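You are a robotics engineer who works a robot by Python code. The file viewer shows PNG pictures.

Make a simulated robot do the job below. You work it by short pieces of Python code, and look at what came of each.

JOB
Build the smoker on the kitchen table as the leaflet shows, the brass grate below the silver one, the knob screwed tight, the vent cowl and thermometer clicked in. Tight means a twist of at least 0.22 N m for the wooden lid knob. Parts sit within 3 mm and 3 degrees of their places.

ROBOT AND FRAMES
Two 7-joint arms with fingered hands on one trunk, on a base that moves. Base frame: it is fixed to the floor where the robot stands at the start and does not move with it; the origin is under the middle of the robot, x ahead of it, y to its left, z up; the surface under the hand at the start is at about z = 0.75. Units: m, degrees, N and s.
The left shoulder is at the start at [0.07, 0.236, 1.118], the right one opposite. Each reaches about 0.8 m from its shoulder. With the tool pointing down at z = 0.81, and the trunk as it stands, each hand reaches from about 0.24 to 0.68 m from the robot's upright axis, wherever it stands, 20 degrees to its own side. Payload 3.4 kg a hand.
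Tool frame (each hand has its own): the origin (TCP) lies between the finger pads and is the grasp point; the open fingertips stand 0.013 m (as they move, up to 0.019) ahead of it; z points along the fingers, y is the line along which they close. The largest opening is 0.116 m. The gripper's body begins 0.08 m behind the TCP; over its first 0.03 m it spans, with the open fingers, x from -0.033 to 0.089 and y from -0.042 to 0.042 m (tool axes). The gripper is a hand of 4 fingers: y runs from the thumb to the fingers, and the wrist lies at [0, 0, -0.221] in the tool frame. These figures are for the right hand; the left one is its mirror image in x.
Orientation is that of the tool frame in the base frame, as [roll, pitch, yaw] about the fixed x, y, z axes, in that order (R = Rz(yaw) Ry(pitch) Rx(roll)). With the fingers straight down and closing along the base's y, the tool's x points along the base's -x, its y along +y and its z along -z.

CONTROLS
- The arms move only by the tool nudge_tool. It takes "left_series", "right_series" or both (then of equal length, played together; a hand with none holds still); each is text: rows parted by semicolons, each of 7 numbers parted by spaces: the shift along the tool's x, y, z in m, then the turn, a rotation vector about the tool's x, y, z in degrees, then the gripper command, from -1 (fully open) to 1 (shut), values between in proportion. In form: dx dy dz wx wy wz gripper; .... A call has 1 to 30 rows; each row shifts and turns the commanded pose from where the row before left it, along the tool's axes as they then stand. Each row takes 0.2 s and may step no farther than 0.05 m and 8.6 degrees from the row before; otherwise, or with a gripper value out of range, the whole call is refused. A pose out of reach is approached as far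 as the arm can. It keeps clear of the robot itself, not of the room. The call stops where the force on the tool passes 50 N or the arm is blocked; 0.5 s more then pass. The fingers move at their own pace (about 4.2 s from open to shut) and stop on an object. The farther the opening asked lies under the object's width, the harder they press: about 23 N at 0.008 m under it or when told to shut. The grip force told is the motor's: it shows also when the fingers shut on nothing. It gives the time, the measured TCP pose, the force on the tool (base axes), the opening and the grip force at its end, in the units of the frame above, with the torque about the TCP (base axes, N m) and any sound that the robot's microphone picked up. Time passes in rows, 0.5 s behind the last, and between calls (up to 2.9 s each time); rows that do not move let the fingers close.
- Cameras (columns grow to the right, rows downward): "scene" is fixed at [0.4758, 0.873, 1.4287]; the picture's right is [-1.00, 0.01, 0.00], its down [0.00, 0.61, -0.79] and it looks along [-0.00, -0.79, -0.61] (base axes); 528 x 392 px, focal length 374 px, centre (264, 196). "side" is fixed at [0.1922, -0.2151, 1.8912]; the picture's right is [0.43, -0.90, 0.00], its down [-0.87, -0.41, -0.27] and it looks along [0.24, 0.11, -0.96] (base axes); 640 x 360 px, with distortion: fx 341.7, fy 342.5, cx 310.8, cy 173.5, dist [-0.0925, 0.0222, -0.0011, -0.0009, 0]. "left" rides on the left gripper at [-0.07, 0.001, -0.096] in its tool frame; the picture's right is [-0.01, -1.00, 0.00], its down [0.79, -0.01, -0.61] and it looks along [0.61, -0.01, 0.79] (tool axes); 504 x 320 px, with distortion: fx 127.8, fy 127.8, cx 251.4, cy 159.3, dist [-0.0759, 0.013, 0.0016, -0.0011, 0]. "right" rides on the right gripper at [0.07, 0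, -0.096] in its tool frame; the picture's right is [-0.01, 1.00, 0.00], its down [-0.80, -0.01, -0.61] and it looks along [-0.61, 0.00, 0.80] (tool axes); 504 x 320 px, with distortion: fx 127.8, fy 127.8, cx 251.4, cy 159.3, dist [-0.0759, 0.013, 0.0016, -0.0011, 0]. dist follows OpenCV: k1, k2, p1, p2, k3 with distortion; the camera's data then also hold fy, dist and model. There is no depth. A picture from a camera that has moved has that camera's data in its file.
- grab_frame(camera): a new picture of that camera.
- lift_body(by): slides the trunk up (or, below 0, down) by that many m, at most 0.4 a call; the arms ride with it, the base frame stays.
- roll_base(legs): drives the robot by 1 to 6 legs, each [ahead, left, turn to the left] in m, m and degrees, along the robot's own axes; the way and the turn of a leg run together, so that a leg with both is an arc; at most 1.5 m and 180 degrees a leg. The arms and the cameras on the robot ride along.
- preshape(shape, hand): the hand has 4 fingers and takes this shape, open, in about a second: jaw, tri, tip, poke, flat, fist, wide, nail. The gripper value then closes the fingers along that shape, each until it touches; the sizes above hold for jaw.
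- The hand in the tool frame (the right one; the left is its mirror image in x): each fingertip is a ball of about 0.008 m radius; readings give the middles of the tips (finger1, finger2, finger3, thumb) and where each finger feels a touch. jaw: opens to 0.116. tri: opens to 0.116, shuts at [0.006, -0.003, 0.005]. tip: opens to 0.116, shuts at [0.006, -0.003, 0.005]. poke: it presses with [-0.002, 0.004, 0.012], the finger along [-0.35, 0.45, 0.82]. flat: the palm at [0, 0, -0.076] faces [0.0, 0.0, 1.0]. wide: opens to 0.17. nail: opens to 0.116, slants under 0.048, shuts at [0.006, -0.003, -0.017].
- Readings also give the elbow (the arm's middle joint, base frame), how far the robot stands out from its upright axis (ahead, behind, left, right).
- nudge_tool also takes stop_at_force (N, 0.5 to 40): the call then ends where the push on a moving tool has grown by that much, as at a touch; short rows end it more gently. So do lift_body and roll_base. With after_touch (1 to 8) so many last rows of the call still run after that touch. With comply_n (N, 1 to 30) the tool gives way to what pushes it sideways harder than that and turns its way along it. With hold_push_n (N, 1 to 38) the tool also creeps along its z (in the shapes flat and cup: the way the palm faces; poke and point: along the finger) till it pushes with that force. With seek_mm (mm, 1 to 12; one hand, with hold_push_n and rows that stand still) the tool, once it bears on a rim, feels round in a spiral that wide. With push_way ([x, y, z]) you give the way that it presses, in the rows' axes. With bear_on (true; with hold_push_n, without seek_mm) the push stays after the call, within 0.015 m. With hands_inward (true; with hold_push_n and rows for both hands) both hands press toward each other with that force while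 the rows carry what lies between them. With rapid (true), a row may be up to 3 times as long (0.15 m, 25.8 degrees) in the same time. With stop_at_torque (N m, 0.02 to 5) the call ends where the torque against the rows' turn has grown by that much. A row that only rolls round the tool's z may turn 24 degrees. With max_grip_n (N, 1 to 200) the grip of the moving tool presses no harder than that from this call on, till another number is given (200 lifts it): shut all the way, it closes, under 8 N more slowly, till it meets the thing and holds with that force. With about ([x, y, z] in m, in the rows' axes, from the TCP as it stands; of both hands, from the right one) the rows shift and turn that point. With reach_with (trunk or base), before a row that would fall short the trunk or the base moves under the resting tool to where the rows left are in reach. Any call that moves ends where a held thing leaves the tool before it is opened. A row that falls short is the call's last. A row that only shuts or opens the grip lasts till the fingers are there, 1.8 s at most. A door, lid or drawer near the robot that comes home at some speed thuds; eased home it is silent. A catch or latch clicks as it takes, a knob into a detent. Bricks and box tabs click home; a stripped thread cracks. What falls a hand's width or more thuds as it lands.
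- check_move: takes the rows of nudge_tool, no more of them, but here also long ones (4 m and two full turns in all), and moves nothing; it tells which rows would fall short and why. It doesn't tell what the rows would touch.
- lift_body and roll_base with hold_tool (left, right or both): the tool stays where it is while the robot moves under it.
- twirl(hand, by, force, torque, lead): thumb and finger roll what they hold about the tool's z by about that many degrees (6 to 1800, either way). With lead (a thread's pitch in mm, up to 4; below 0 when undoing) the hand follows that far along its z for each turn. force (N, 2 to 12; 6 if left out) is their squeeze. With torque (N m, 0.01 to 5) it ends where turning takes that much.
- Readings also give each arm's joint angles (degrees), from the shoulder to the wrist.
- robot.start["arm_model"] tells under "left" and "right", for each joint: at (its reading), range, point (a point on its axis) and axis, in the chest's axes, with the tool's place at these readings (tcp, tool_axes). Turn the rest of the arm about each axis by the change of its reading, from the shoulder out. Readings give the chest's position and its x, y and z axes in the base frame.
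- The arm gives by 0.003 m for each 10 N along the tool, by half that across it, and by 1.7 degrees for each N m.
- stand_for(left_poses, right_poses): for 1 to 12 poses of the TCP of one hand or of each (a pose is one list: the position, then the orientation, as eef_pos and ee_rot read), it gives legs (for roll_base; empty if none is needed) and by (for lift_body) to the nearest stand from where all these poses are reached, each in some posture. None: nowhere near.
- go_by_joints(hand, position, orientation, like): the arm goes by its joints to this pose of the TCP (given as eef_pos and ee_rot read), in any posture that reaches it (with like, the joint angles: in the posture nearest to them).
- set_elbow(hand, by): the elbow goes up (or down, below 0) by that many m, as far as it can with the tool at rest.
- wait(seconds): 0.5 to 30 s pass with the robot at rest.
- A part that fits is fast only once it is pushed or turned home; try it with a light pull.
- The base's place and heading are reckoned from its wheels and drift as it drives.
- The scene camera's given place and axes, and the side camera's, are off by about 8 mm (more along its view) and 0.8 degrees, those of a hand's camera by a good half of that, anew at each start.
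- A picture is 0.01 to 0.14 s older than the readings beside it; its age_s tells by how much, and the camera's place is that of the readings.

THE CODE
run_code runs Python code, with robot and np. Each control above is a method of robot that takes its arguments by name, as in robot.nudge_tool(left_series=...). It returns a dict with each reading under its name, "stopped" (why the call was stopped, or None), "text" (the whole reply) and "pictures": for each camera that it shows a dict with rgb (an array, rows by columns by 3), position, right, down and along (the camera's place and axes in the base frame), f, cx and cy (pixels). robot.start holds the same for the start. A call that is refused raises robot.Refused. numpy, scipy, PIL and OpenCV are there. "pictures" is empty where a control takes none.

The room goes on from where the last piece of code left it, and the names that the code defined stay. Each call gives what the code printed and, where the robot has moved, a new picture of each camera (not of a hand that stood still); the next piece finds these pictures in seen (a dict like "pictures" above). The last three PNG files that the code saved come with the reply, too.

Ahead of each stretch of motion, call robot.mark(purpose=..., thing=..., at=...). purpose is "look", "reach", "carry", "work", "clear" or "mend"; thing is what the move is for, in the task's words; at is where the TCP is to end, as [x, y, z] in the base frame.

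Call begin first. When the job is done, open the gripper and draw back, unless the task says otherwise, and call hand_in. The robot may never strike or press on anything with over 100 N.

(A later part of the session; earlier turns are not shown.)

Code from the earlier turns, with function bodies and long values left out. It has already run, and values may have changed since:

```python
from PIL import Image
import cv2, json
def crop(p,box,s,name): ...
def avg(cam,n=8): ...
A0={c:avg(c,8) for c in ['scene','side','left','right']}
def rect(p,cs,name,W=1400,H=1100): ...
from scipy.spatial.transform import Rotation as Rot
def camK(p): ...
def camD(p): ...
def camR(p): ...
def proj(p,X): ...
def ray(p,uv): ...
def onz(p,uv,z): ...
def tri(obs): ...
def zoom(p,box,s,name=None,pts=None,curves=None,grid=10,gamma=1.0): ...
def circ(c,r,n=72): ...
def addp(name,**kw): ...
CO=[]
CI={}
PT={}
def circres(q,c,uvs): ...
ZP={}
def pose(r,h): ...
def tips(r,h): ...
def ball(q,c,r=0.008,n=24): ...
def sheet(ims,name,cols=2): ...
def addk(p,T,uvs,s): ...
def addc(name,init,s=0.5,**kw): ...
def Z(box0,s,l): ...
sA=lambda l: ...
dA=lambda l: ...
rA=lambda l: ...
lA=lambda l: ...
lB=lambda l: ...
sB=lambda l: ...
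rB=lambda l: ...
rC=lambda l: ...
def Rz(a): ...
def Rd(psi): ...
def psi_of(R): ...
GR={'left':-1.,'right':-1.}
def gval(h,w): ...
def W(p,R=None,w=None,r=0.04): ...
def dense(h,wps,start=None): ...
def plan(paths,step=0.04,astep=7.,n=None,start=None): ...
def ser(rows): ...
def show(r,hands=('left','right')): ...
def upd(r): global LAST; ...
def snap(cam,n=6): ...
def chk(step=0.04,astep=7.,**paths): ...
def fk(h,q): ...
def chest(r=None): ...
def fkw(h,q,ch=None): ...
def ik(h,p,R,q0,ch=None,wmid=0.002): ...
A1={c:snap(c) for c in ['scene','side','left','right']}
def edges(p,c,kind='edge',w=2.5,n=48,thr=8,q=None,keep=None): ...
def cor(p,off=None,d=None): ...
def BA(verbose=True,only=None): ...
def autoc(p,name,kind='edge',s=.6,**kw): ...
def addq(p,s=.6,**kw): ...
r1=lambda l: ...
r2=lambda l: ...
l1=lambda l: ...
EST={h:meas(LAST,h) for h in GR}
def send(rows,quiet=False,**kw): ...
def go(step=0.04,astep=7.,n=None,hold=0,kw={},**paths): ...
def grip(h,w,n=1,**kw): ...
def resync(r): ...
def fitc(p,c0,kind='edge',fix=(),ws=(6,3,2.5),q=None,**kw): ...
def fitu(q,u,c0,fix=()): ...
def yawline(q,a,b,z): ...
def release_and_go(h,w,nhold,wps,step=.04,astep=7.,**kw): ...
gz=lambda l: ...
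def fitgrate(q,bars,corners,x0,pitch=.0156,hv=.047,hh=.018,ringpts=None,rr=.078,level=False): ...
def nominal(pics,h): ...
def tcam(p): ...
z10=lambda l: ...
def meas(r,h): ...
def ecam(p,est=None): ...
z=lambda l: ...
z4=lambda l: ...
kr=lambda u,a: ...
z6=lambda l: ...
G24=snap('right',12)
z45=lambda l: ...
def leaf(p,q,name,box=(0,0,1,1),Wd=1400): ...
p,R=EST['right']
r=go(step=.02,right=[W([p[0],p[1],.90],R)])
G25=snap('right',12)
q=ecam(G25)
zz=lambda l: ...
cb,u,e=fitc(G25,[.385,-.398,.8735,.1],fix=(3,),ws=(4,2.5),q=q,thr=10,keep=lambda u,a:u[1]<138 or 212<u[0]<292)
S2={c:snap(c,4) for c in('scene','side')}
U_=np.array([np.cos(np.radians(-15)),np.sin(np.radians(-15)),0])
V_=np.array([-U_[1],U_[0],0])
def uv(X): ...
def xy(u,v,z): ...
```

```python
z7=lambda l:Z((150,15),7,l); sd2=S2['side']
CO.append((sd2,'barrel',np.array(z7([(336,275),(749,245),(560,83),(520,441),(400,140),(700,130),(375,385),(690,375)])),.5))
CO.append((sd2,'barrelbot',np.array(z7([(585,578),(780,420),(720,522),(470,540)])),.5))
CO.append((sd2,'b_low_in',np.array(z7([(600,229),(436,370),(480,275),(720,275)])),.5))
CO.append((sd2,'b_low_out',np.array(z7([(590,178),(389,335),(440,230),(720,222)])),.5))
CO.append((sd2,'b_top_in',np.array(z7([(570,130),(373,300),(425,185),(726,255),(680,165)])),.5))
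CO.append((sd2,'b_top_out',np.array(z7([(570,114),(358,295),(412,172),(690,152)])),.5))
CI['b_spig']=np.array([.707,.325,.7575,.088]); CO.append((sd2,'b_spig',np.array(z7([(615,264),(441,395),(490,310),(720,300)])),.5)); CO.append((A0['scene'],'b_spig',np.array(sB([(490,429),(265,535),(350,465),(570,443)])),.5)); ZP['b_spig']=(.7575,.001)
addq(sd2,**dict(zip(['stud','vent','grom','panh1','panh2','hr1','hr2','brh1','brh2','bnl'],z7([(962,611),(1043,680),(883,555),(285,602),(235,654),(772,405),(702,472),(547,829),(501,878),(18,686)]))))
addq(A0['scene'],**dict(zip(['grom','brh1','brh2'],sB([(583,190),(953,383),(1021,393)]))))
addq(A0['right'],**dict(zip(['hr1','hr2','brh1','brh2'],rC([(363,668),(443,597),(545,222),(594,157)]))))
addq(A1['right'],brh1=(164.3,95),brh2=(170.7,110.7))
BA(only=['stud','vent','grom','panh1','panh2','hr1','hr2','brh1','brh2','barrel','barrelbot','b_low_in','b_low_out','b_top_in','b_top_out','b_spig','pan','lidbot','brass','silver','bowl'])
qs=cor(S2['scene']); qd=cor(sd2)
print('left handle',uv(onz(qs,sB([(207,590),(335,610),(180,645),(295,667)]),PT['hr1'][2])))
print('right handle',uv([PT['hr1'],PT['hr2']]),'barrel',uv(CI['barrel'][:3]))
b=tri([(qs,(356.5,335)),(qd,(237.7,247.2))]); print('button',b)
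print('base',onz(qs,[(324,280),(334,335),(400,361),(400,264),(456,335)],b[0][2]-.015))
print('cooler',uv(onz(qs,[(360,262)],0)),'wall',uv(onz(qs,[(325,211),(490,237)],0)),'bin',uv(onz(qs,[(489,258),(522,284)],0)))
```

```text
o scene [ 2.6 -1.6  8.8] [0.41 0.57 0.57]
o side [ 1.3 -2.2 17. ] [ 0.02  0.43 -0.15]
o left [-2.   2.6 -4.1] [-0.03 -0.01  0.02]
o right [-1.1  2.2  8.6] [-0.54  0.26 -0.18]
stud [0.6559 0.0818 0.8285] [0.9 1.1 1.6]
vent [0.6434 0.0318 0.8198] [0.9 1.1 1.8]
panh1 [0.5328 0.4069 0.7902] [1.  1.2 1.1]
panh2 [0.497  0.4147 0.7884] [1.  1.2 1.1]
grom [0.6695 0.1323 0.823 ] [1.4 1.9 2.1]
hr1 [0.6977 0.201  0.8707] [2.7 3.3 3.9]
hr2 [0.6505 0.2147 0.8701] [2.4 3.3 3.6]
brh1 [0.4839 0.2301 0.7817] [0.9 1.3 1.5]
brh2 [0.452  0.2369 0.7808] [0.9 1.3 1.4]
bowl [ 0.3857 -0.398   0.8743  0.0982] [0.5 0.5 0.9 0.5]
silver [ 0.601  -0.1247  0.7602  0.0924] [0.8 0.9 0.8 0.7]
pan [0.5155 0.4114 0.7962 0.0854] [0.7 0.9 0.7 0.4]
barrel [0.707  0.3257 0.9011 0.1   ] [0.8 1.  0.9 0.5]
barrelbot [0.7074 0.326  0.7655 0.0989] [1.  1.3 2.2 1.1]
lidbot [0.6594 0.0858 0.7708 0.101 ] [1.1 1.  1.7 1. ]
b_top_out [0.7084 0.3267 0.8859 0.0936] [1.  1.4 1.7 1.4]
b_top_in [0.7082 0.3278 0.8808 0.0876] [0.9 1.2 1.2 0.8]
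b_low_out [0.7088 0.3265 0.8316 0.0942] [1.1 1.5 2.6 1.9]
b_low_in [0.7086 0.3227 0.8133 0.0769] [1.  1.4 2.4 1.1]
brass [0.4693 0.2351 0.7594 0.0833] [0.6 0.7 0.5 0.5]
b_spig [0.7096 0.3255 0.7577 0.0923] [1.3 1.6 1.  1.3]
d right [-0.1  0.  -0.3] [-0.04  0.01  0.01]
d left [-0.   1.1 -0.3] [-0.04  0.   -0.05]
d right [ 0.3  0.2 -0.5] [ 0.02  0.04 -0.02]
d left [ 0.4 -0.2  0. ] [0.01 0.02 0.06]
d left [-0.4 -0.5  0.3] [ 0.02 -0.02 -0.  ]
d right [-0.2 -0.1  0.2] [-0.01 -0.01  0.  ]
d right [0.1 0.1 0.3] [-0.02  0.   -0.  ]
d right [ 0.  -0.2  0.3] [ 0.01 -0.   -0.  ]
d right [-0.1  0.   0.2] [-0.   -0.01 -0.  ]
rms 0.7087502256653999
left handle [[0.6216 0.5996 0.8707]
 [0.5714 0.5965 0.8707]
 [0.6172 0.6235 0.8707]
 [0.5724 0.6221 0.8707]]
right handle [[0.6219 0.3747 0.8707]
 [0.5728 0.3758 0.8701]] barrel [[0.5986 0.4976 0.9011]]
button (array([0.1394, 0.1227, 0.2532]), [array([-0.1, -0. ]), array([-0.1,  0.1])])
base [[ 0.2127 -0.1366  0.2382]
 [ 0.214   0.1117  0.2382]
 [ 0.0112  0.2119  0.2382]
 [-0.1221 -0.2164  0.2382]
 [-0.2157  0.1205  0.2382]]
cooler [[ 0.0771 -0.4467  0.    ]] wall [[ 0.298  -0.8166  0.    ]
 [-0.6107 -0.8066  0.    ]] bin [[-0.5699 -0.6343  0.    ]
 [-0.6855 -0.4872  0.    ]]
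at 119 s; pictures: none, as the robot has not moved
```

```python
B=CI['barrel'][:3].copy()
robot.mark(purpose='reach',thing='red barrel, by its rim with both hands',at=(B-V_*.0967).round(3).tolist())
r=upd(robot.preshape(shape='jaw',hand='right')); GR['right']=-1
p,R=EST['right']
r=go(right=[W([p[0]+.01,p[1]+.03,.97],None,.034,r=.05),W([.554,-.049,.97],180,.034)],left=[W([.554,.145,.97],0,.034)])
def leg(r0,tx,ty,th):
    x,y,h=r0; a=th-h; d=Rz(-h-a/2)@np.array([tx-x,ty-y,0]); k=np.sinc(a/360); return [float(d[0]/k),float(d[1]/k),float(a)]
if not r['stopped']:
    t=xy(.045,.45,0); L=leg((0,0,0),t[0],t[1],-15); print(L)
    r=resync(robot.roll_base(legs=[L])); print(r['robot x, y, heading'],r['chest position'],r['chest axes'])
```

```text
miss mm right [ 0.7 -0.2  2. ]
  miss mm left [-0.2  0.1 -1. ]
t 123.8 stopped: None
  right [ 0.554  -0.0491  0.9723] psi -180.0 z [-0.007  0.003 -1.   ] F [1.7, -0.5, -0.9] T [0.0, -0.01, 0.03] w 0.0337 gf 0.0 q [92.7, 12.1, -79.4, 63.6, -92.4, 101.1, -38.5]
  left [0.554  0.1453 0.9688] psi -0.2 z [-0. -0. -1.] F [-1.2, -0.4, 0.6] T [0.03, -0.02, 0.01] w 0.033 gf 0.0 q [109.1, 27.5, -106.2, 74.7, -72.0, 87.8, -45.7]
   left joints allow a turn about the tool's z of : [120.0, -230.0]
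   right joints allow a turn about the tool's z of : [210.0, -130.0]
[0.10364754722795572, 0.44153636350599024, -15.0]
t 126.7 stopped: None
  left [0.7365 0.428  0.969 ] psi -15.1 z [ 0.     0.002 -1.   ] F [0.5, 0.1, -0.5] T [-0.01, 0.01, 0.01] w 0.033 gf 0.1 q [109.2, 27.5, -106.2, 74.7, -72.0, 87.8, -45.7]
  right [0.6848 0.2401 0.9705] psi 165.1 z [-0.003  0.008 -1.   ] F [0.6, -0.1, -1.1] T [0.03, 0.0, 0.04] w 0.0337 gf 0.1 q [92.7, 12.3, -79.4, 64.0, -92.3, 101.1, -38.3]
[0.1651, 0.4292, -14.9] [0.1674, 0.4302, 1.1181] [[0.9663, -0.2572, -0.0034], [0.2572, 0.9664, 0.0008], [0.003, -0.0016, 1.0]]
at 127 s; pictures: scene, right, left, side
```

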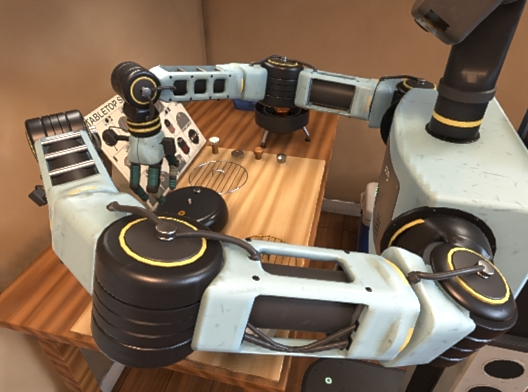

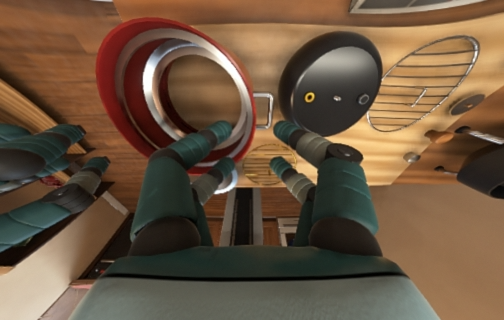

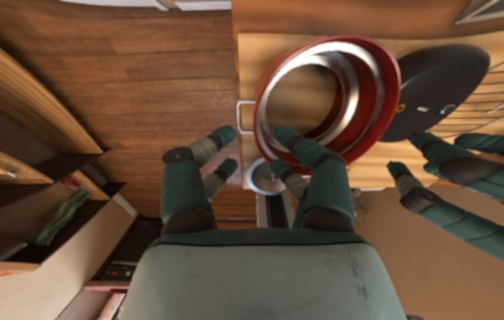

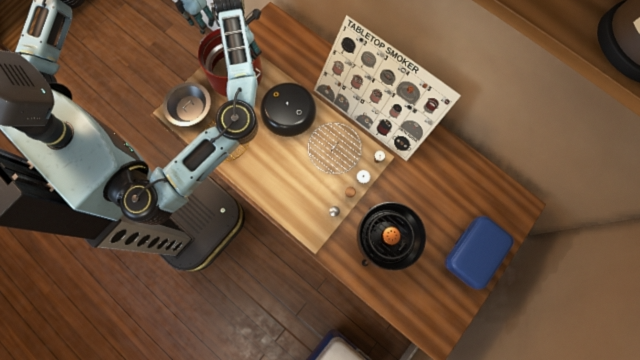

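```python
H1={h:snap(h,10) for h in('left','right')}
cv=[circ(CI[k][:3],CI[k][3]) for k in('barrel','b_low_in','b_top_in','lidbot')]
pts=[PT[k] for k in('stud','vent','grom','hr1','hr2','washer','knob')]
zoom(ecam(H1['right']),(85,5,395,190),4.5,'a.png',curves=cv,pts=pts,gamma=.7,grid=0)
zoom(ecam(H1['left']),(220,20,504,200),4.5,'b.png',curves=cv,pts=pts,gamma=.7,grid=0)
S3=snap('side',4); zoom(cor(S3),(350,195,435,280),10,'c.png',gamma=.45,curves=[circ(CI['bowl'][:3],.1)])
```

```text
at 127 s; pictures: a.png, b.png, c.png
```

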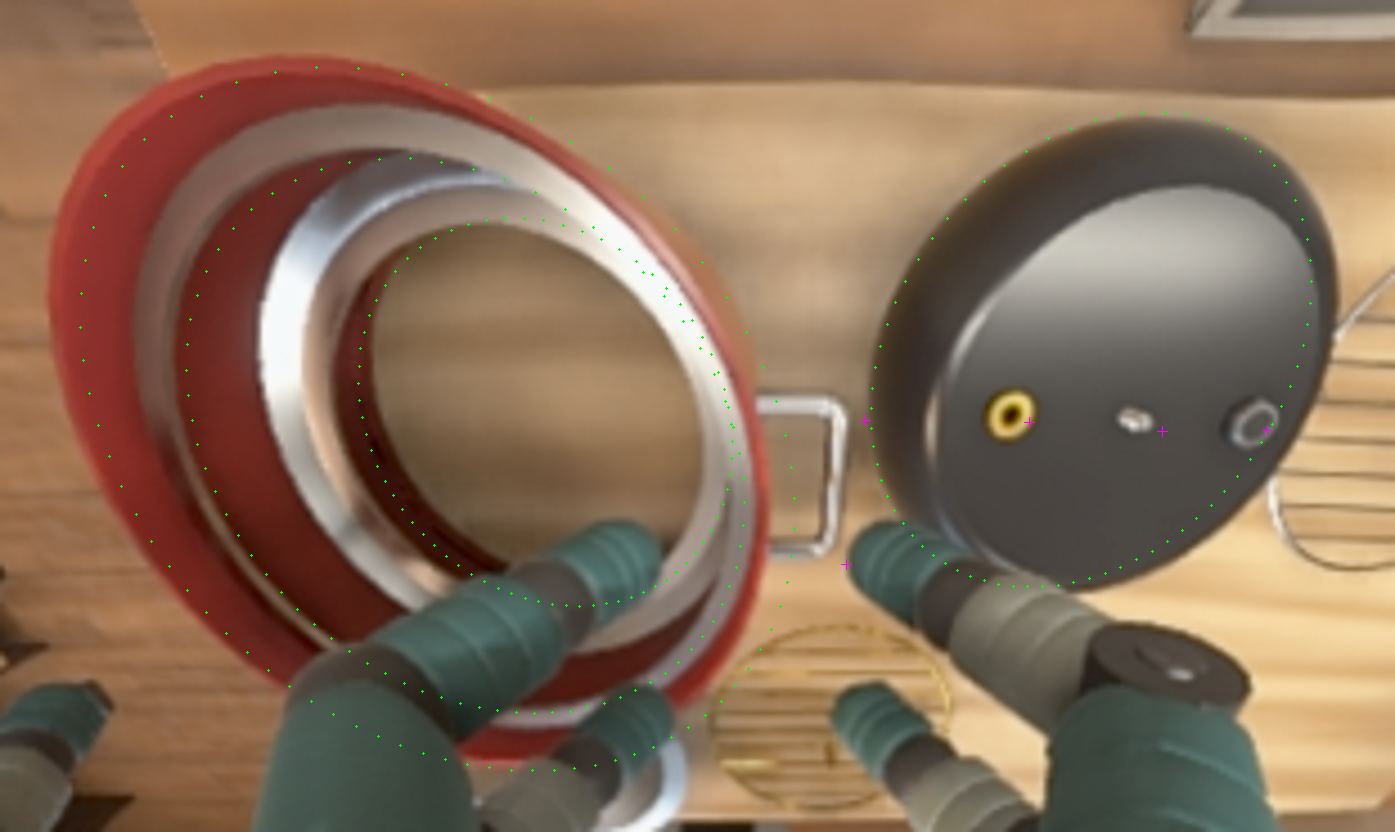

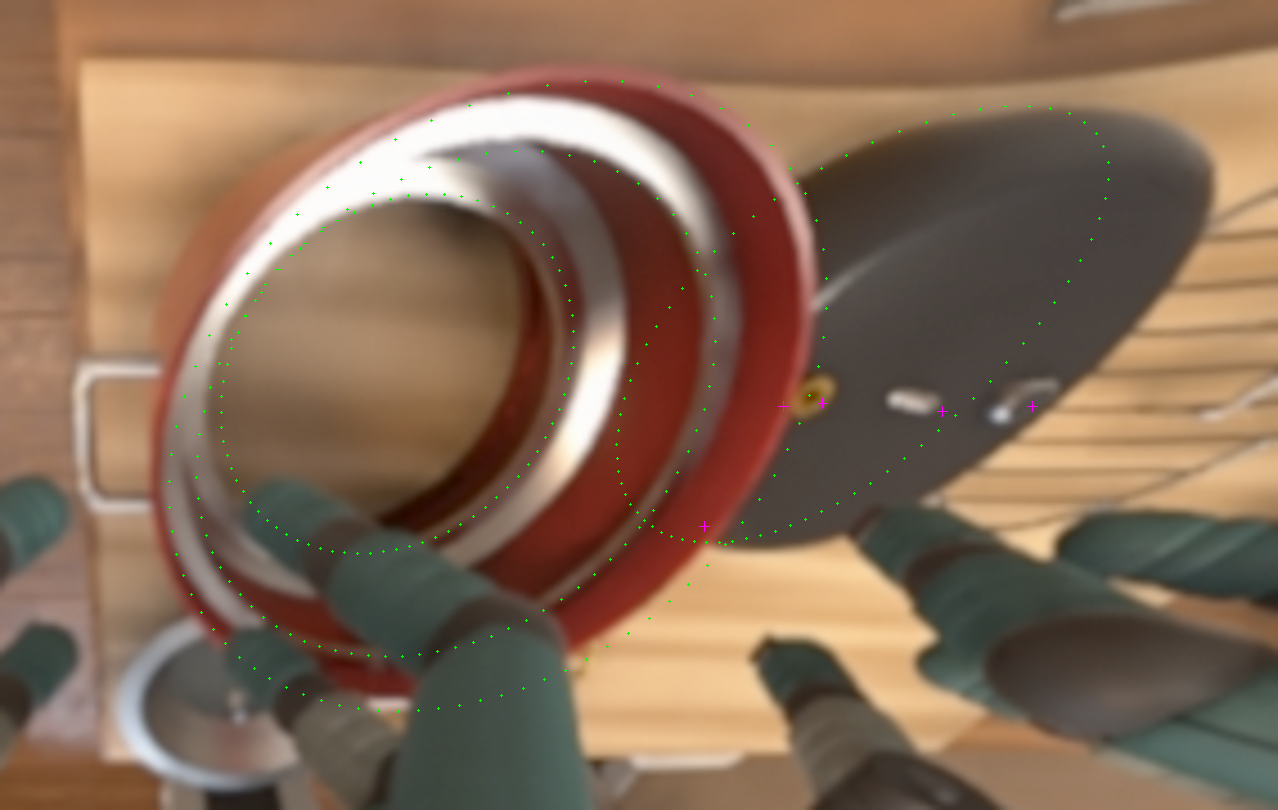

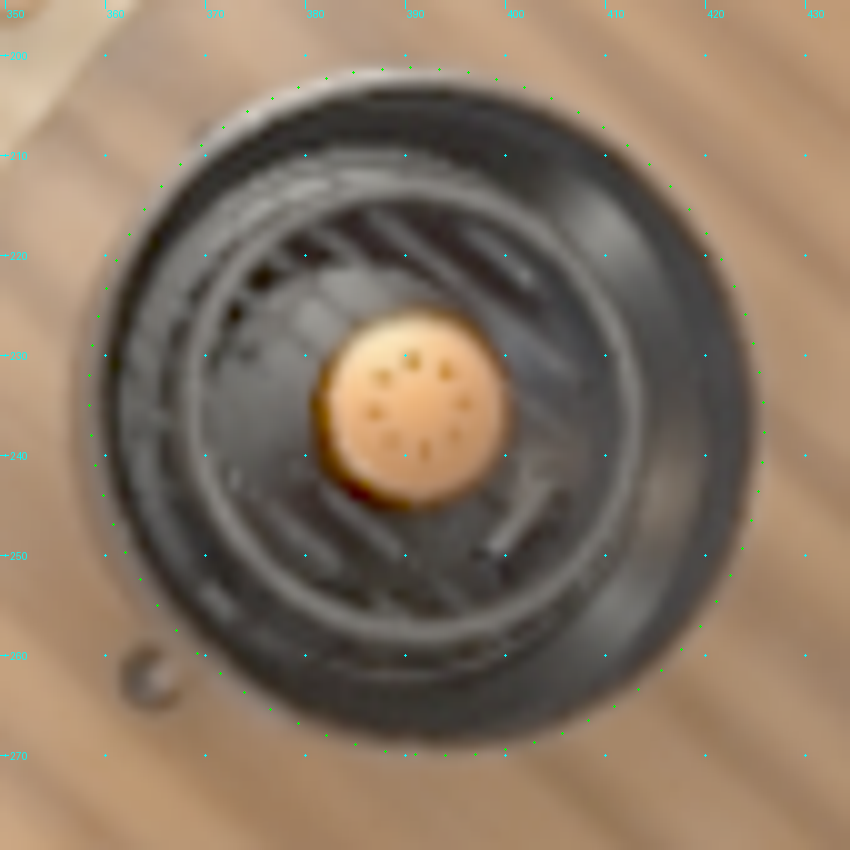

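```python
zr=lambda l:Z((85,5),4.5,l); zl=lambda l:Z((220,20),4.5,l)
qr,ql=ecam(H1['right']),ecam(H1['left'])
urim=zr([(49,300),(300,55),(130,105),(470,92),(772,510),(700,700),(510,762),(250,655),(110,510),(752,400)])
ulim=zl([(151,480),(819,270),(590,65),(750,110),(400,112),(215,648),(370,698),(610,625),(740,510),(200,305)])
cR=fitu(qr,urim,[.707,.33,.9,.1],fix=(3,)); cL=fitu(ql,ulim,[.707,.33,.9,.1],fix=(3,))
for nm,l,c0 in[('top_out',[(134,330),(380,103),(200,165),(160,450)],[.707,.33,.887,.0965]),('top_in',[(175,350),(380,148),(240,200),(200,480),(330,635),(724,530),(680,655)],[.707,.33,.88,.088]),('low_out',[(258,350),(320,200),(290,490),(400,603),(650,638)],[.707,.33,.83,.0965]),('low_mid',[(302,370),(460,183),(370,220),(340,505),(430,592)],[.707,.33,.816,.087]),('low_in',[(331,380),(490,223),(705,450),(400,250),(370,500),(480,575),(640,305)],[.707,.33,.815,.077])]:
    c0[:2]=cR[:2]; print(nm,end=''); fitu(qr,zr(l),c0,fix=(0,1))
hr=onz(qr,zr([(838,405),(828,550)]),.8705); hl=onz(ql,zl([(82,370),(88,507)]),.8705)
a=hr.mean(0)-cR[:3]; b=hl.mean(0)-cL[:3]; print('yaw',np.degrees(np.arctan2(a[1],a[0]))+90,np.degrees(np.arctan2(b[1],b[0]))-90,a,b)
print(uv(cR[:3]),uv(cL[:3]),uv(EST['right'][0]),uv(EST['left'][0]))
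print('mat edge yaw',yawline(qr,*zr([(560,85),(1380,99)]),.7575),yawline(ql,*zl([(90,62),(1000,85)]),.7575))
```

```text
fit [0.7112 0.3316 0.9003 0.1   ] rms px 0.71
  fit [0.7115 0.3297 0.901  0.1   ] rms px 1.01
top_out  fit [0.7112 0.3316 0.8814 0.0959] rms px 0.30
top_in  fit [0.7112 0.3316 0.8787 0.0878] rms px 0.90
low_out  fit [0.7112 0.3316 0.8353 0.0928] rms px 0.59
low_mid  fit [0.7112 0.3316 0.8225 0.0856] rms px 0.54
low_in  fit [0.7112 0.3316 0.8169 0.0748] rms px 1.33
yaw -14.404960505522382 -14.073460892139536 [-0.0301 -0.1173 -0.0298] [ 0.0301  0.12   -0.0305]
[[0.6011 0.5044 0.9003]] [[0.6019 0.5026 0.901 ]] [[0.5993 0.4093 0.9705]] [[0.5999 0.6042 0.9692]]
mat edge yaw -14.829842395087596 -14.627885129424314
at 127 s; pictures: none, as the robot has not moved
```

```python
r=go(step=.02,right=[W(xy(.601,.504-.096,.93),165,.02),W(xy(.601,.504-.096,.897),165,.02)],left=[W(xy(.6015,.503+.096,.93),-15,.02),W(xy(.6015,.503+.096,.897),-15,.02)])
if not r['stopped'] and not r.get('right_touch') and not r.get('left_touch'):
    r=grip(['left','right'],0,2,max_grip_n=23); print(r['left_fingertips'],r['right_fingertips'])
```

```text
miss mm right [1.3 0.4 0.9]
  miss mm left [-0.5  1.2  1.2]
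t 128.7 stopped: None
  right [0.6868 0.2399 0.8974] psi 165.0 z [-0.001 -0.003 -1.   ] F [0.0, -1.1, 0.1] T [-0.02, -0.02, 0.02] w 0.0196 gf 0.1 q [86.1, 13.5, -83.1, 66.1, -96.2, 93.9, -37.9]
  left [0.7355 0.4246 0.8976] psi -15.1 z [-0. -0. -1.] F [0.2, -0.3, -0.2] T [-0.02, 0.05, 0.01] w 0.0192 gf 0.0 q [102.4, 27.2, -108.6, 76.1, -76.2, 80.4, -44.2]
   left joints allow a turn about the tool's z of : [120.0, -230.0]
   right joints allow a turn about the tool's z of : [210.0, -130.0]
  miss mm left [-0.4  0.5  0.5]
  miss mm right [-0.9  1.1  0.2]
t 130.4 stopped: None
  left [0.7355 0.4243 0.8973] psi -15.1 z [-0.002  0.    -1.   ] F [0.2, -1.6, -0.7] T [0.01, 0.05, -0.01] w 0.0 gf 23.1 q [102.4, 27.2, -108.6, 76.1, -76.2, 80.4, -44.2]
  right [0.6851 0.2397 0.8976] psi 165.0 z [-0.001 -0.003 -1.   ] F [0.1, 1.3, -0.4] T [0.04, 0.01, 0.04] w 0.0 gf 23.3 q [86.0, 13.6, -83.1, 66.3, -96.2, 93.9, -37.8]
   left_mean force : [-0.07, -0.39, 0.36]
   left_touch : [[-0.0179, 0.0006, 0.004], [0.0179, 0.0007, 0.0038], [0.0193, -0.0034, 0.0049], [-0.0192, -0.0024, 0.0041]]
   right_mean force : [0.1, 0.1, 0.54]
   right_touch : [[0.0181, 0.0017, 0.0041], [-0.0176, 0.0019, 0.004], [-0.0188, 0.0002, 0.004], [0.0188, -0.0012, 0.0042]]
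   left joints allow a turn about the tool's z of : [120.0, -230.0]
   right joints allow a turn about the tool's z of : [210.0, -130.0]
[[-0.0194, 0.0066, 0.0044], [0.0194, 0.0058, 0.0045], [0.0185, -0.0073, 0.0045], [-0.0186, -0.007, 0.0039]] [[0.0189, 0.0069, 0.0032], [-0.0192, 0.0066, 0.004], [-0.0191, -0.0058, 0.0035], [0.0183, -0.0052, 0.004]]
at 130 s; pictures: scene, right, left, side
```

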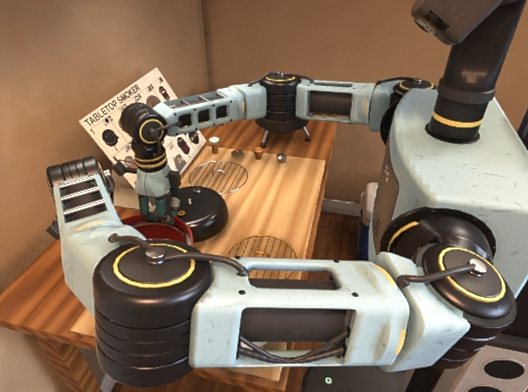

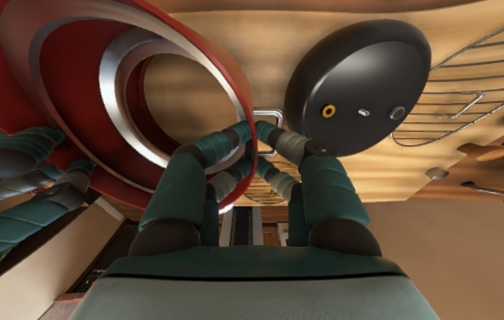

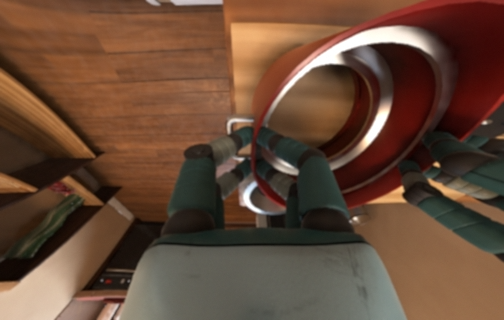

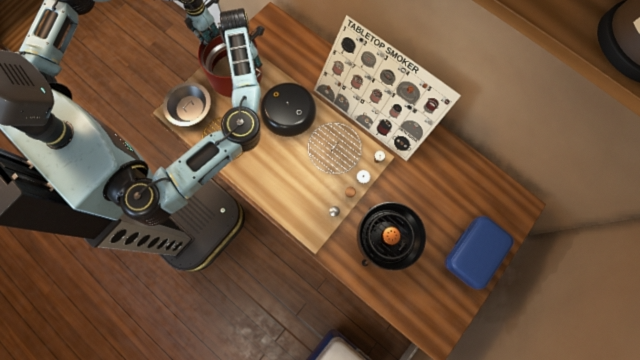

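```python
H2={h:snap(h,6) for h in('left','right')}; H2est=dict(EST)
robot.mark(purpose='carry',thing='red barrel onto the fire bowl',at=(CI['bowl'][:3]-V_*.096+[0,0,.131]).round(3).tolist())
def both(steps,step=.02,astep=4,kw={},hold=0):
    # steps: list of (shift, yaw) of the common centre, from the present pose
    c=(EST['left'][0]+EST['right'][0])/2
    u,P,Rr,G=dense('left',[W(c+s,Rz(a),r=.02) for s,a in steps],(c,np.eye(3)))
    rows=plan({'left':[W(c+s,Rz(a),r=.02) for s,a in steps]},step,astep,start={'left':(c,np.eye(3))})['left']
    out={}
    for h in('left','right'):
        p,R=EST[h]; o=p-c; R_=R; cc=c.copy(); Q=np.eye(3); l=[]
        for row in rows:
            cc=cc+Q@row[:3]; Q=Q@Rot.from_rotvec(np.radians(row[3:6])).as_matrix()
            p2=cc+Q@o; R2=Q@R_; l.append(np.r_[R.T@(p2-p),np.degrees(Rot.from_matrix(R.T@R2).as_rotvec()),GR[h]]); p,R=p2,R2
        out[h]=np.array(l+[np.r_[np.zeros(6),GR[h]]]*hold)
    return send(out,**kw)
r=both([([0,0,.015],0)],step=.01,hold=2)
ok=all(t is not None and t[2]<.008 for h in GR for t in r.get(h+'_touch',[None]))
if ok and not r['stopped']:
    r=resync(robot.lift_body(by=.135)); print(r['chest position'])
```

```text
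miss mm left [ 1.1  0.9 -0.1]
  miss mm right [ 1.  -0.2 -0.1]
t 131.7 stopped: None
  left [0.7375 0.4249 0.9131] psi -15.0 z [-0.002  0.    -1.   ] F [0.6, 0.1, -3.1] T [0.0, 0.02, -0.05] w 0.0 gf 22.6 q [103.6, 27.3, -107.8, 76.0, -75.5, 82.1, -44.3]
  right [0.6867 0.2386 0.912 ] psi 165.1 z [-0.001 -0.003 -1.   ] F [-1.1, -0.4, -3.0] T [-0.06, 0.0, 0.05] w 0.0 gf 23.4 q [87.5, 13.3, -82.4, 65.8, -95.4, 95.3, -38.0]
   left_mean force : [0.77, 0.73, -2.68]
   left_touch : [[-0.0185, 0.0027, 0.0044], [0.0177, 0.0011, 0.0038], [0.0183, -0.0028, 0.0053], [-0.0196, -0.0016, 0.0038]]
   right_mean force : [-0.72, -0.28, -2.88]
   right_touch : [[0.0181, 0.0022, 0.0038], [-0.018, 0.0024, 0.0047], [-0.0186, -0.0014, 0.004], [0.0191, -0.0008, 0.0035]]
   left joints allow a turn about the tool's z of : [120.0, -230.0]
   right joints allow a turn about the tool's z of : [210.0, -130.0]
t 133.9 stopped: None
  left [0.7376 0.4237 1.0459] psi -15.0 z [-0.001  0.002 -1.   ] F [1.3, 0.7, -3.4] T [0.02, 0.06, 0.05] w 0.0 gf 22.6 q [104.3, 27.1, -108.8, 76.1, -74.8, 81.5, -44.3]
  right [0.6882 0.2375 1.0457] psi 165.1 z [-0.001 -0.003 -1.   ] F [-0.3, -0.2, -4.0] T [-0.06, 0.0, 0.08] w 0.0 gf 22.7 q [87.4, 13.3, -82.4, 65.8, -95.5, 95.3, -38.0]
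   left_touch : [[-0.018, 0.0018, 0.0043], [0.018, 0.0, 0.0038], [0.0184, -0.0021, 0.0051], [-0.019, -0.0019, 0.0041]]
   right_touch : [[0.0191, 0.0028, 0.004], [-0.0178, 0.0032, 0.0037], [-0.0195, -0.0007, 0.0033], [0.0191, -0.001, 0.0042]]
[0.1689, 0.4304, 1.2547]
at 134 s; pictures: scene, right, left, side
```

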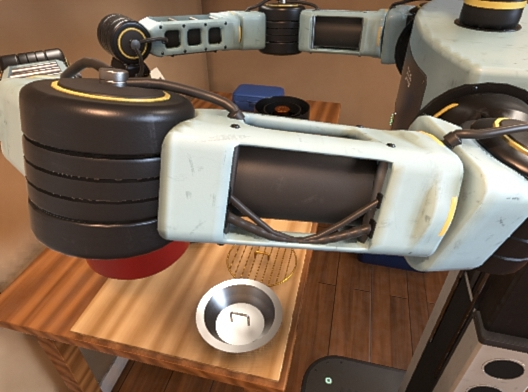

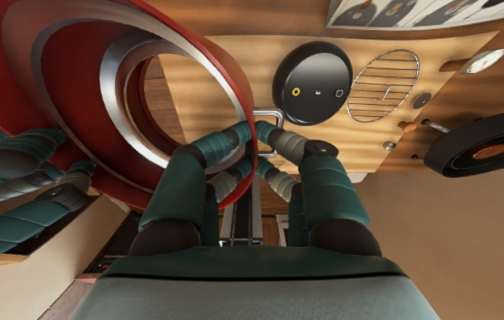

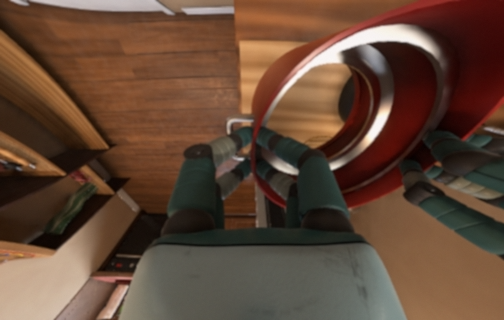

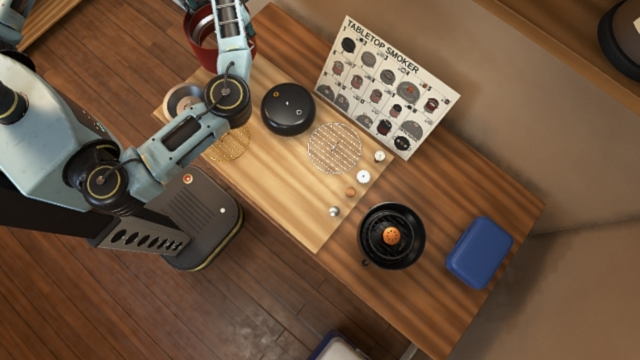

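```python
X,e=tri([(qs,(364,216)),(qd,(386,333))]); print('cooler corner',uv(X),e)
tasks=dict(pan=(.391,.531,.79),brass=(.392,.348,.785),silver=(.613,.035,.785),lid=(.614,.254,.83),thermo=(.673,-.105,.81),washer=(.592,-.105,.775),cowl=(.42,-.105,.785),smk_lo=(.475,-.285,.925),smk_hi=(.475,-.285,1.12),vent=(.475,-.337,1.11))
for (u0,v0,hd,cz) in[(.05,-.125,-27,1.2547),(.06,-.12,-30,1.20)]:
    ch=(xy(u0,v0,cz),Rz(hd)); print(u0,v0,hd,cz)
    for n,t in tasks.items():
        q_,e=ik('left',xy(*t),Rd(-15),np.array([100,20,-100,70,-75,85,-30.]),ch); print('  ',n,q_.round(0),round(e,1),uv(fkw('left',q_,ch)[2][3]))
    for h,s,ps in[('left',1,-15),('right',-1,165)]:
        q_,e=ik(h,xy(.475,-.285+s*.096,1.005),Rd(ps),np.array([100,20,-100,70,-75,85,-30.]),ch); print('  barrel',h,q_.round(0),round(e,1))
```

```text
cooler corner [[ 0.1701 -0.6207  0.1738]] [array([-15.7,  -4. ]), array([-12.4,  12.7])]
0.05 -0.125 -27 1.2547
   pan [  -3.   85.  -53.   49.  -49.   47. -133.] 0.0 [[0.2356 0.3546 1.2054]]
   brass [  3.  98. -62.  98. -88.  31. -76.] 0.0 [[0.2348 0.3591 1.2673]]
   silver [  61.   39.  -90.   66. -104.   65.  -48.] 0.0 [[0.394  0.1972 1.1429]]
   lid [ 57.  63. -80.  65. -95.  66. -76.] 0.0 [[0.3389 0.2919 1.1769]]
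   thermo [ 67.  -2. -87.  12. -99.  67. -63.] 4.6 [[0.4023 0.002  1.1494]]
   washer [  63.   18.  -94.   56. -105.   65.  -36.] 0.0 [[0.4102 0.1    1.1298]]
   cowl [  59.   33. -102.  102. -123.   70.   -0.] 0.0 [[0.3943 0.1743 1.1258]]
   smk_lo [  82.   -0. -100.   72.  -95.   78.   -5.] 0.0 [[0.423  0.0085 1.2104]]
   smk_hi [ 111.    0. -100.   74.  -67.   87.   -7.] 0.0 [[0.4116 0.0132 1.3466]]
   vent [106. -12. -98.  56. -71.  90. -10.] 0.0 [[ 0.3938 -0.0432  1.3233]]
  barrel left [  97.   21. -103.   99.  -85.   79.   -2.] 0.0
  barrel right [  94.   43. -100.  102.  -88.   82.  -44.] 0.0
0.06 -0.12 -30 1.2
   pan [  21.  100.  -88.   64.  -36.   42. -137.] 0.0 [[0.2508 0.3586 1.2201]]
   brass [  7. 112. -71. 109. -80.  25. -79.] 0.0 [[0.2539 0.3469 1.2781]]
   silver [  65.   50.  -89.   83. -104.   70.  -40.] 0.0 [[0.4086 0.2318 1.1177]]
   lid [ 56.  75. -75.  79. -95.  71. -71.] 0.0 [[0.3341 0.3192 1.1528]]
   thermo [ 73.  18. -93.  47. -96.  73. -44.] 0.0 [[0.4499 0.0821 1.1216]]
   washer [  69.   29.  -96.   74. -104.   70.  -26.] 0.0 [[0.4412 0.1361 1.1061]]
   cowl [  66.   39. -102.  114. -119.   74.    6.] 0.0 [[0.426  0.1846 1.1015]]
   smk_lo [  91.    4. -101.   81.  -87.   80.    1.] 0.0 [[0.4502 0.0141 1.1998]]
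   smk_hi [ 118.    3. -100.   74.  -60.   90.   -6.] 0.0 [[0.4179 0.0141 1.3263]]
   vent [114. -10. -98.  58. -63.  93.  -9.] 0.0 [[ 0.4027 -0.042   1.3044]]
  barrel left [ 106.   25. -102.  103.  -77.   81.    1.] 0.0
  barrel right [ 103.   40. -102.  101.  -80.   85.  -46.] 0.0
at 134 s; pictures: none, as the robot has not moved
```

```python
for zc in(.25,.3,.35): print(zc,uv(onz(qs,[(364,216)],zc)),uv(onz(qd,[(386,333),(363,359),(423,359)],zc)))
r=both([(xy(-.109,-.098,0),14.5)],step=.025,astep=3)
ok=all(t is not None and t[2]<.008 for h in GR for t in r.get(h+'_touch',[None]))
print(ok,r['robot x, y, heading'])
```

```text
0.25 [[ 0.098  -0.5119  0.25  ]] [[ 0.2511 -0.61    0.25  ]
 [ 0.1    -0.5983  0.25  ]
 [ 0.2687 -0.8079  0.25  ]]
0.3 [[ 0.1038 -0.4493  0.3   ]] [[ 0.251  -0.596   0.3   ]
 [ 0.1045 -0.5847  0.3   ]
 [ 0.268  -0.7878  0.3   ]]
0.35 [[ 0.1095 -0.3868  0.35  ]] [[ 0.2509 -0.582   0.35  ]
 [ 0.109  -0.571   0.35  ]
 [ 0.2674 -0.7677  0.35  ]]
  miss mm left [-0.9 -1.1  1.9]
  miss mm right [-0.8  0.   1.2]
t 136.2 stopped: None
  left [0.5815 0.36   1.0484] psi -0.5 z [ 0.004  0.003 -1.   ] F [0.0, 5.7, -2.8] T [0.03, 0.02, 0.06] w 0.0 gf 23.0 q [109.0, 23.8, -107.0, 104.5, -75.5, 77.4, 0.9]
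  right [0.5813 0.1689 1.0475] psi 179.4 z [ 0.002 -0.007 -1.   ] F [-1.3, -3.7, -2.9] T [0.0, -0.08, -0.04] w 0.0 gf 22.6 q [84.7, 41.0, -80.7, 102.6, -93.2, 96.7, -43.3]
   left_touch : [[-0.0172, 0.0019, 0.0031], [0.0181, 0.0011, 0.0044], [0.0189, -0.0024, 0.0051], [-0.0192, -0.0011, 0.0041]]
   right_touch : [[0.0181, 0.0017, 0.0038], [-0.0181, 0.003, 0.004], [-0.0192, -0.0008, 0.0039], [0.0188, -0.0014, 0.0034]]
   left joints allow a turn about the tool's z of : [170.0, -200.0]
   right joints allow a turn about the tool's z of : [210.0, -120.0]
True [0.165, 0.4293, -14.9]
at 136 s; pictures: scene, right, left, side
```

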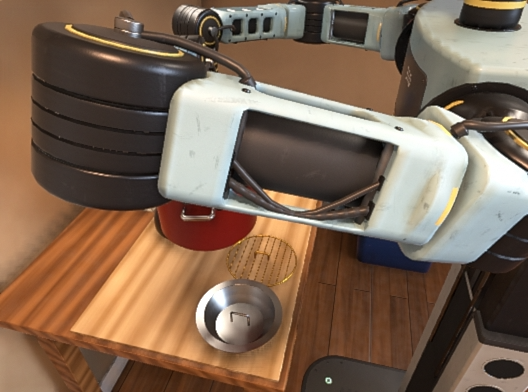

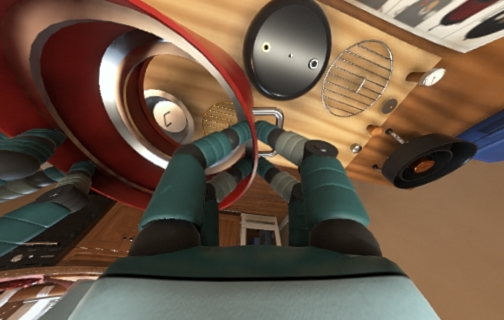

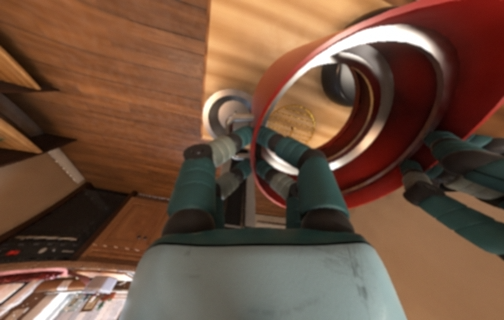

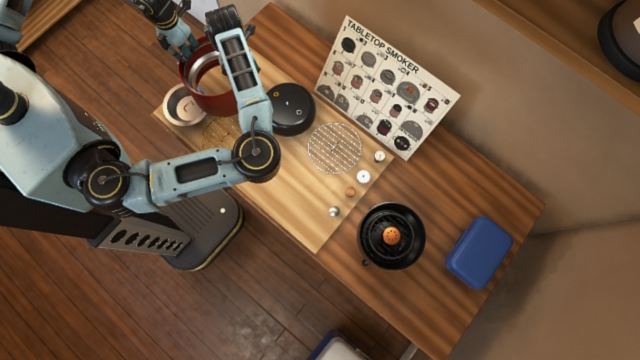

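```python
x0=r['robot x, y, heading']; c=(EST['left'][0]+EST['right'][0])/2
rel=Rz(-x0[2])@(c-[x0[0],x0[1],0]); th=x0[2]-15
t=CI['bowl'][:3]-Rz(th)@rel; print(uv(t),rel)
L=leg(x0,t[0],t[1],th); print(L)
r=resync(robot.roll_base(legs=[L])); print(r['robot x, y, heading'])
H3={h:snap(h,8) for h in('left','right','scene','side')}
```

```text
[[ 0.059  -0.1196 -0.1726]] [ 0.4451 -0.0523  1.0469]
[0.08517425129814295, -0.5724371008423008, -14.999999999999998]
t 140.2 stopped: None
  left [ 0.4011 -0.3244  1.0471] psi -15.9 z [-0.001  0.004 -1.   ] F [1.7, 6.2, -3.0] T [0.03, 0.01, 0.08] w 0.0 gf 23.3 q [108.9, 23.8, -107.0, 104.4, -75.3, 77.4, 0.9]
  right [ 0.3505 -0.5091  1.0474] psi 164.0 z [ 0.001 -0.004 -1.   ] F [-3.3, -6.4, -3.0] T [-0.06, -0.03, 0.03] w 0.0 gf 23.2 q [84.7, 41.0, -80.6, 102.4, -93.1, 96.7, -43.5]
   left_touch : [[-0.0173, 0.0022, 0.0034], [0.0182, 0.0008, 0.0044], [0.0194, -0.0018, 0.0044], [-0.0187, -0.0014, 0.004]]
   right_touch : [[0.0185, 0.0024, 0.0041], [-0.017, 0.0037, 0.0042], [-0.0193, -0.0008, 0.0031], [0.0186, -0.0008, 0.0036]]
[0.0189, -0.1438, -30.4]
at 140 s; pictures: scene, right, left, side
```

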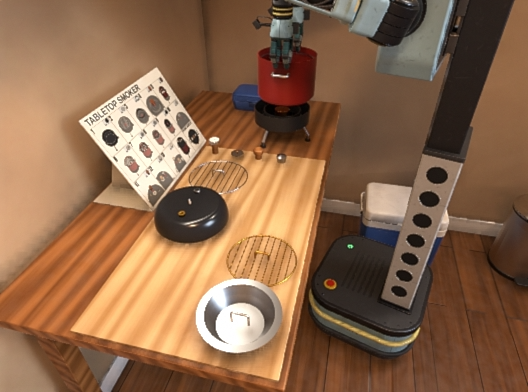

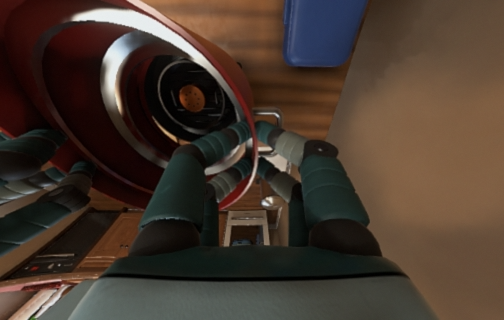

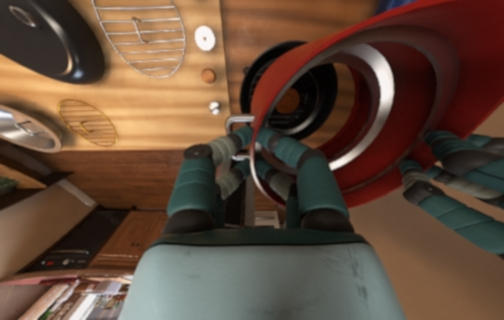

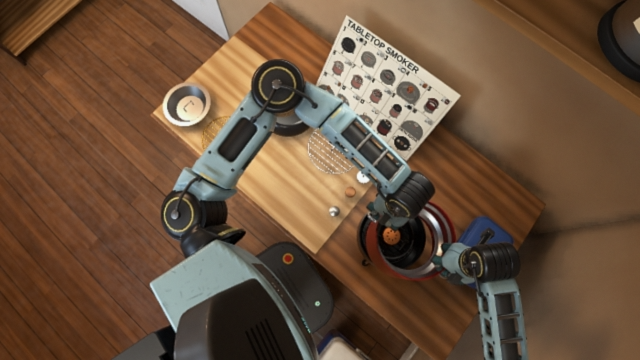

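```python
BC=np.array([.3855,-.3978])
cv=[circ(CI[k][:3],CI[k][3]) for k in('silver','brass','pan')]+[circ(np.r_[BC,.874],.1),circ(np.r_[BC+[0,.0017],.867],.065),circ(np.r_[BC,.865],.026,24)]
pts=[PT[k] for k in('stud','vent','grom','washer','knob','bnr','foot1')]
zoom(ecam(H3['right']),(125,35,265,165),9,'a.png',curves=cv[3:],gamma=.5,grid=0)
zoom(ecam(H3['left']),(50,0,360,165),4.5,'b.png',curves=cv,pts=pts,gamma=.6,grid=0)
c=(EST['left'][0]+EST['right'][0])/2; cvb=[circ(c+[0,0,.0035],.1),circ(c+[0,0,-.132],.1)]
sheet([zoom(cor(H3['scene']),(245,40,330,150),8,curves=cvb,gamma=.6,grid=0),zoom(cor(H3['side']),(355,190,465,290),8,curves=cvb[:1],gamma=.6,grid=0)],'c.png')
```

```text
at 140 s; pictures: a.png, b.png, c.png
```

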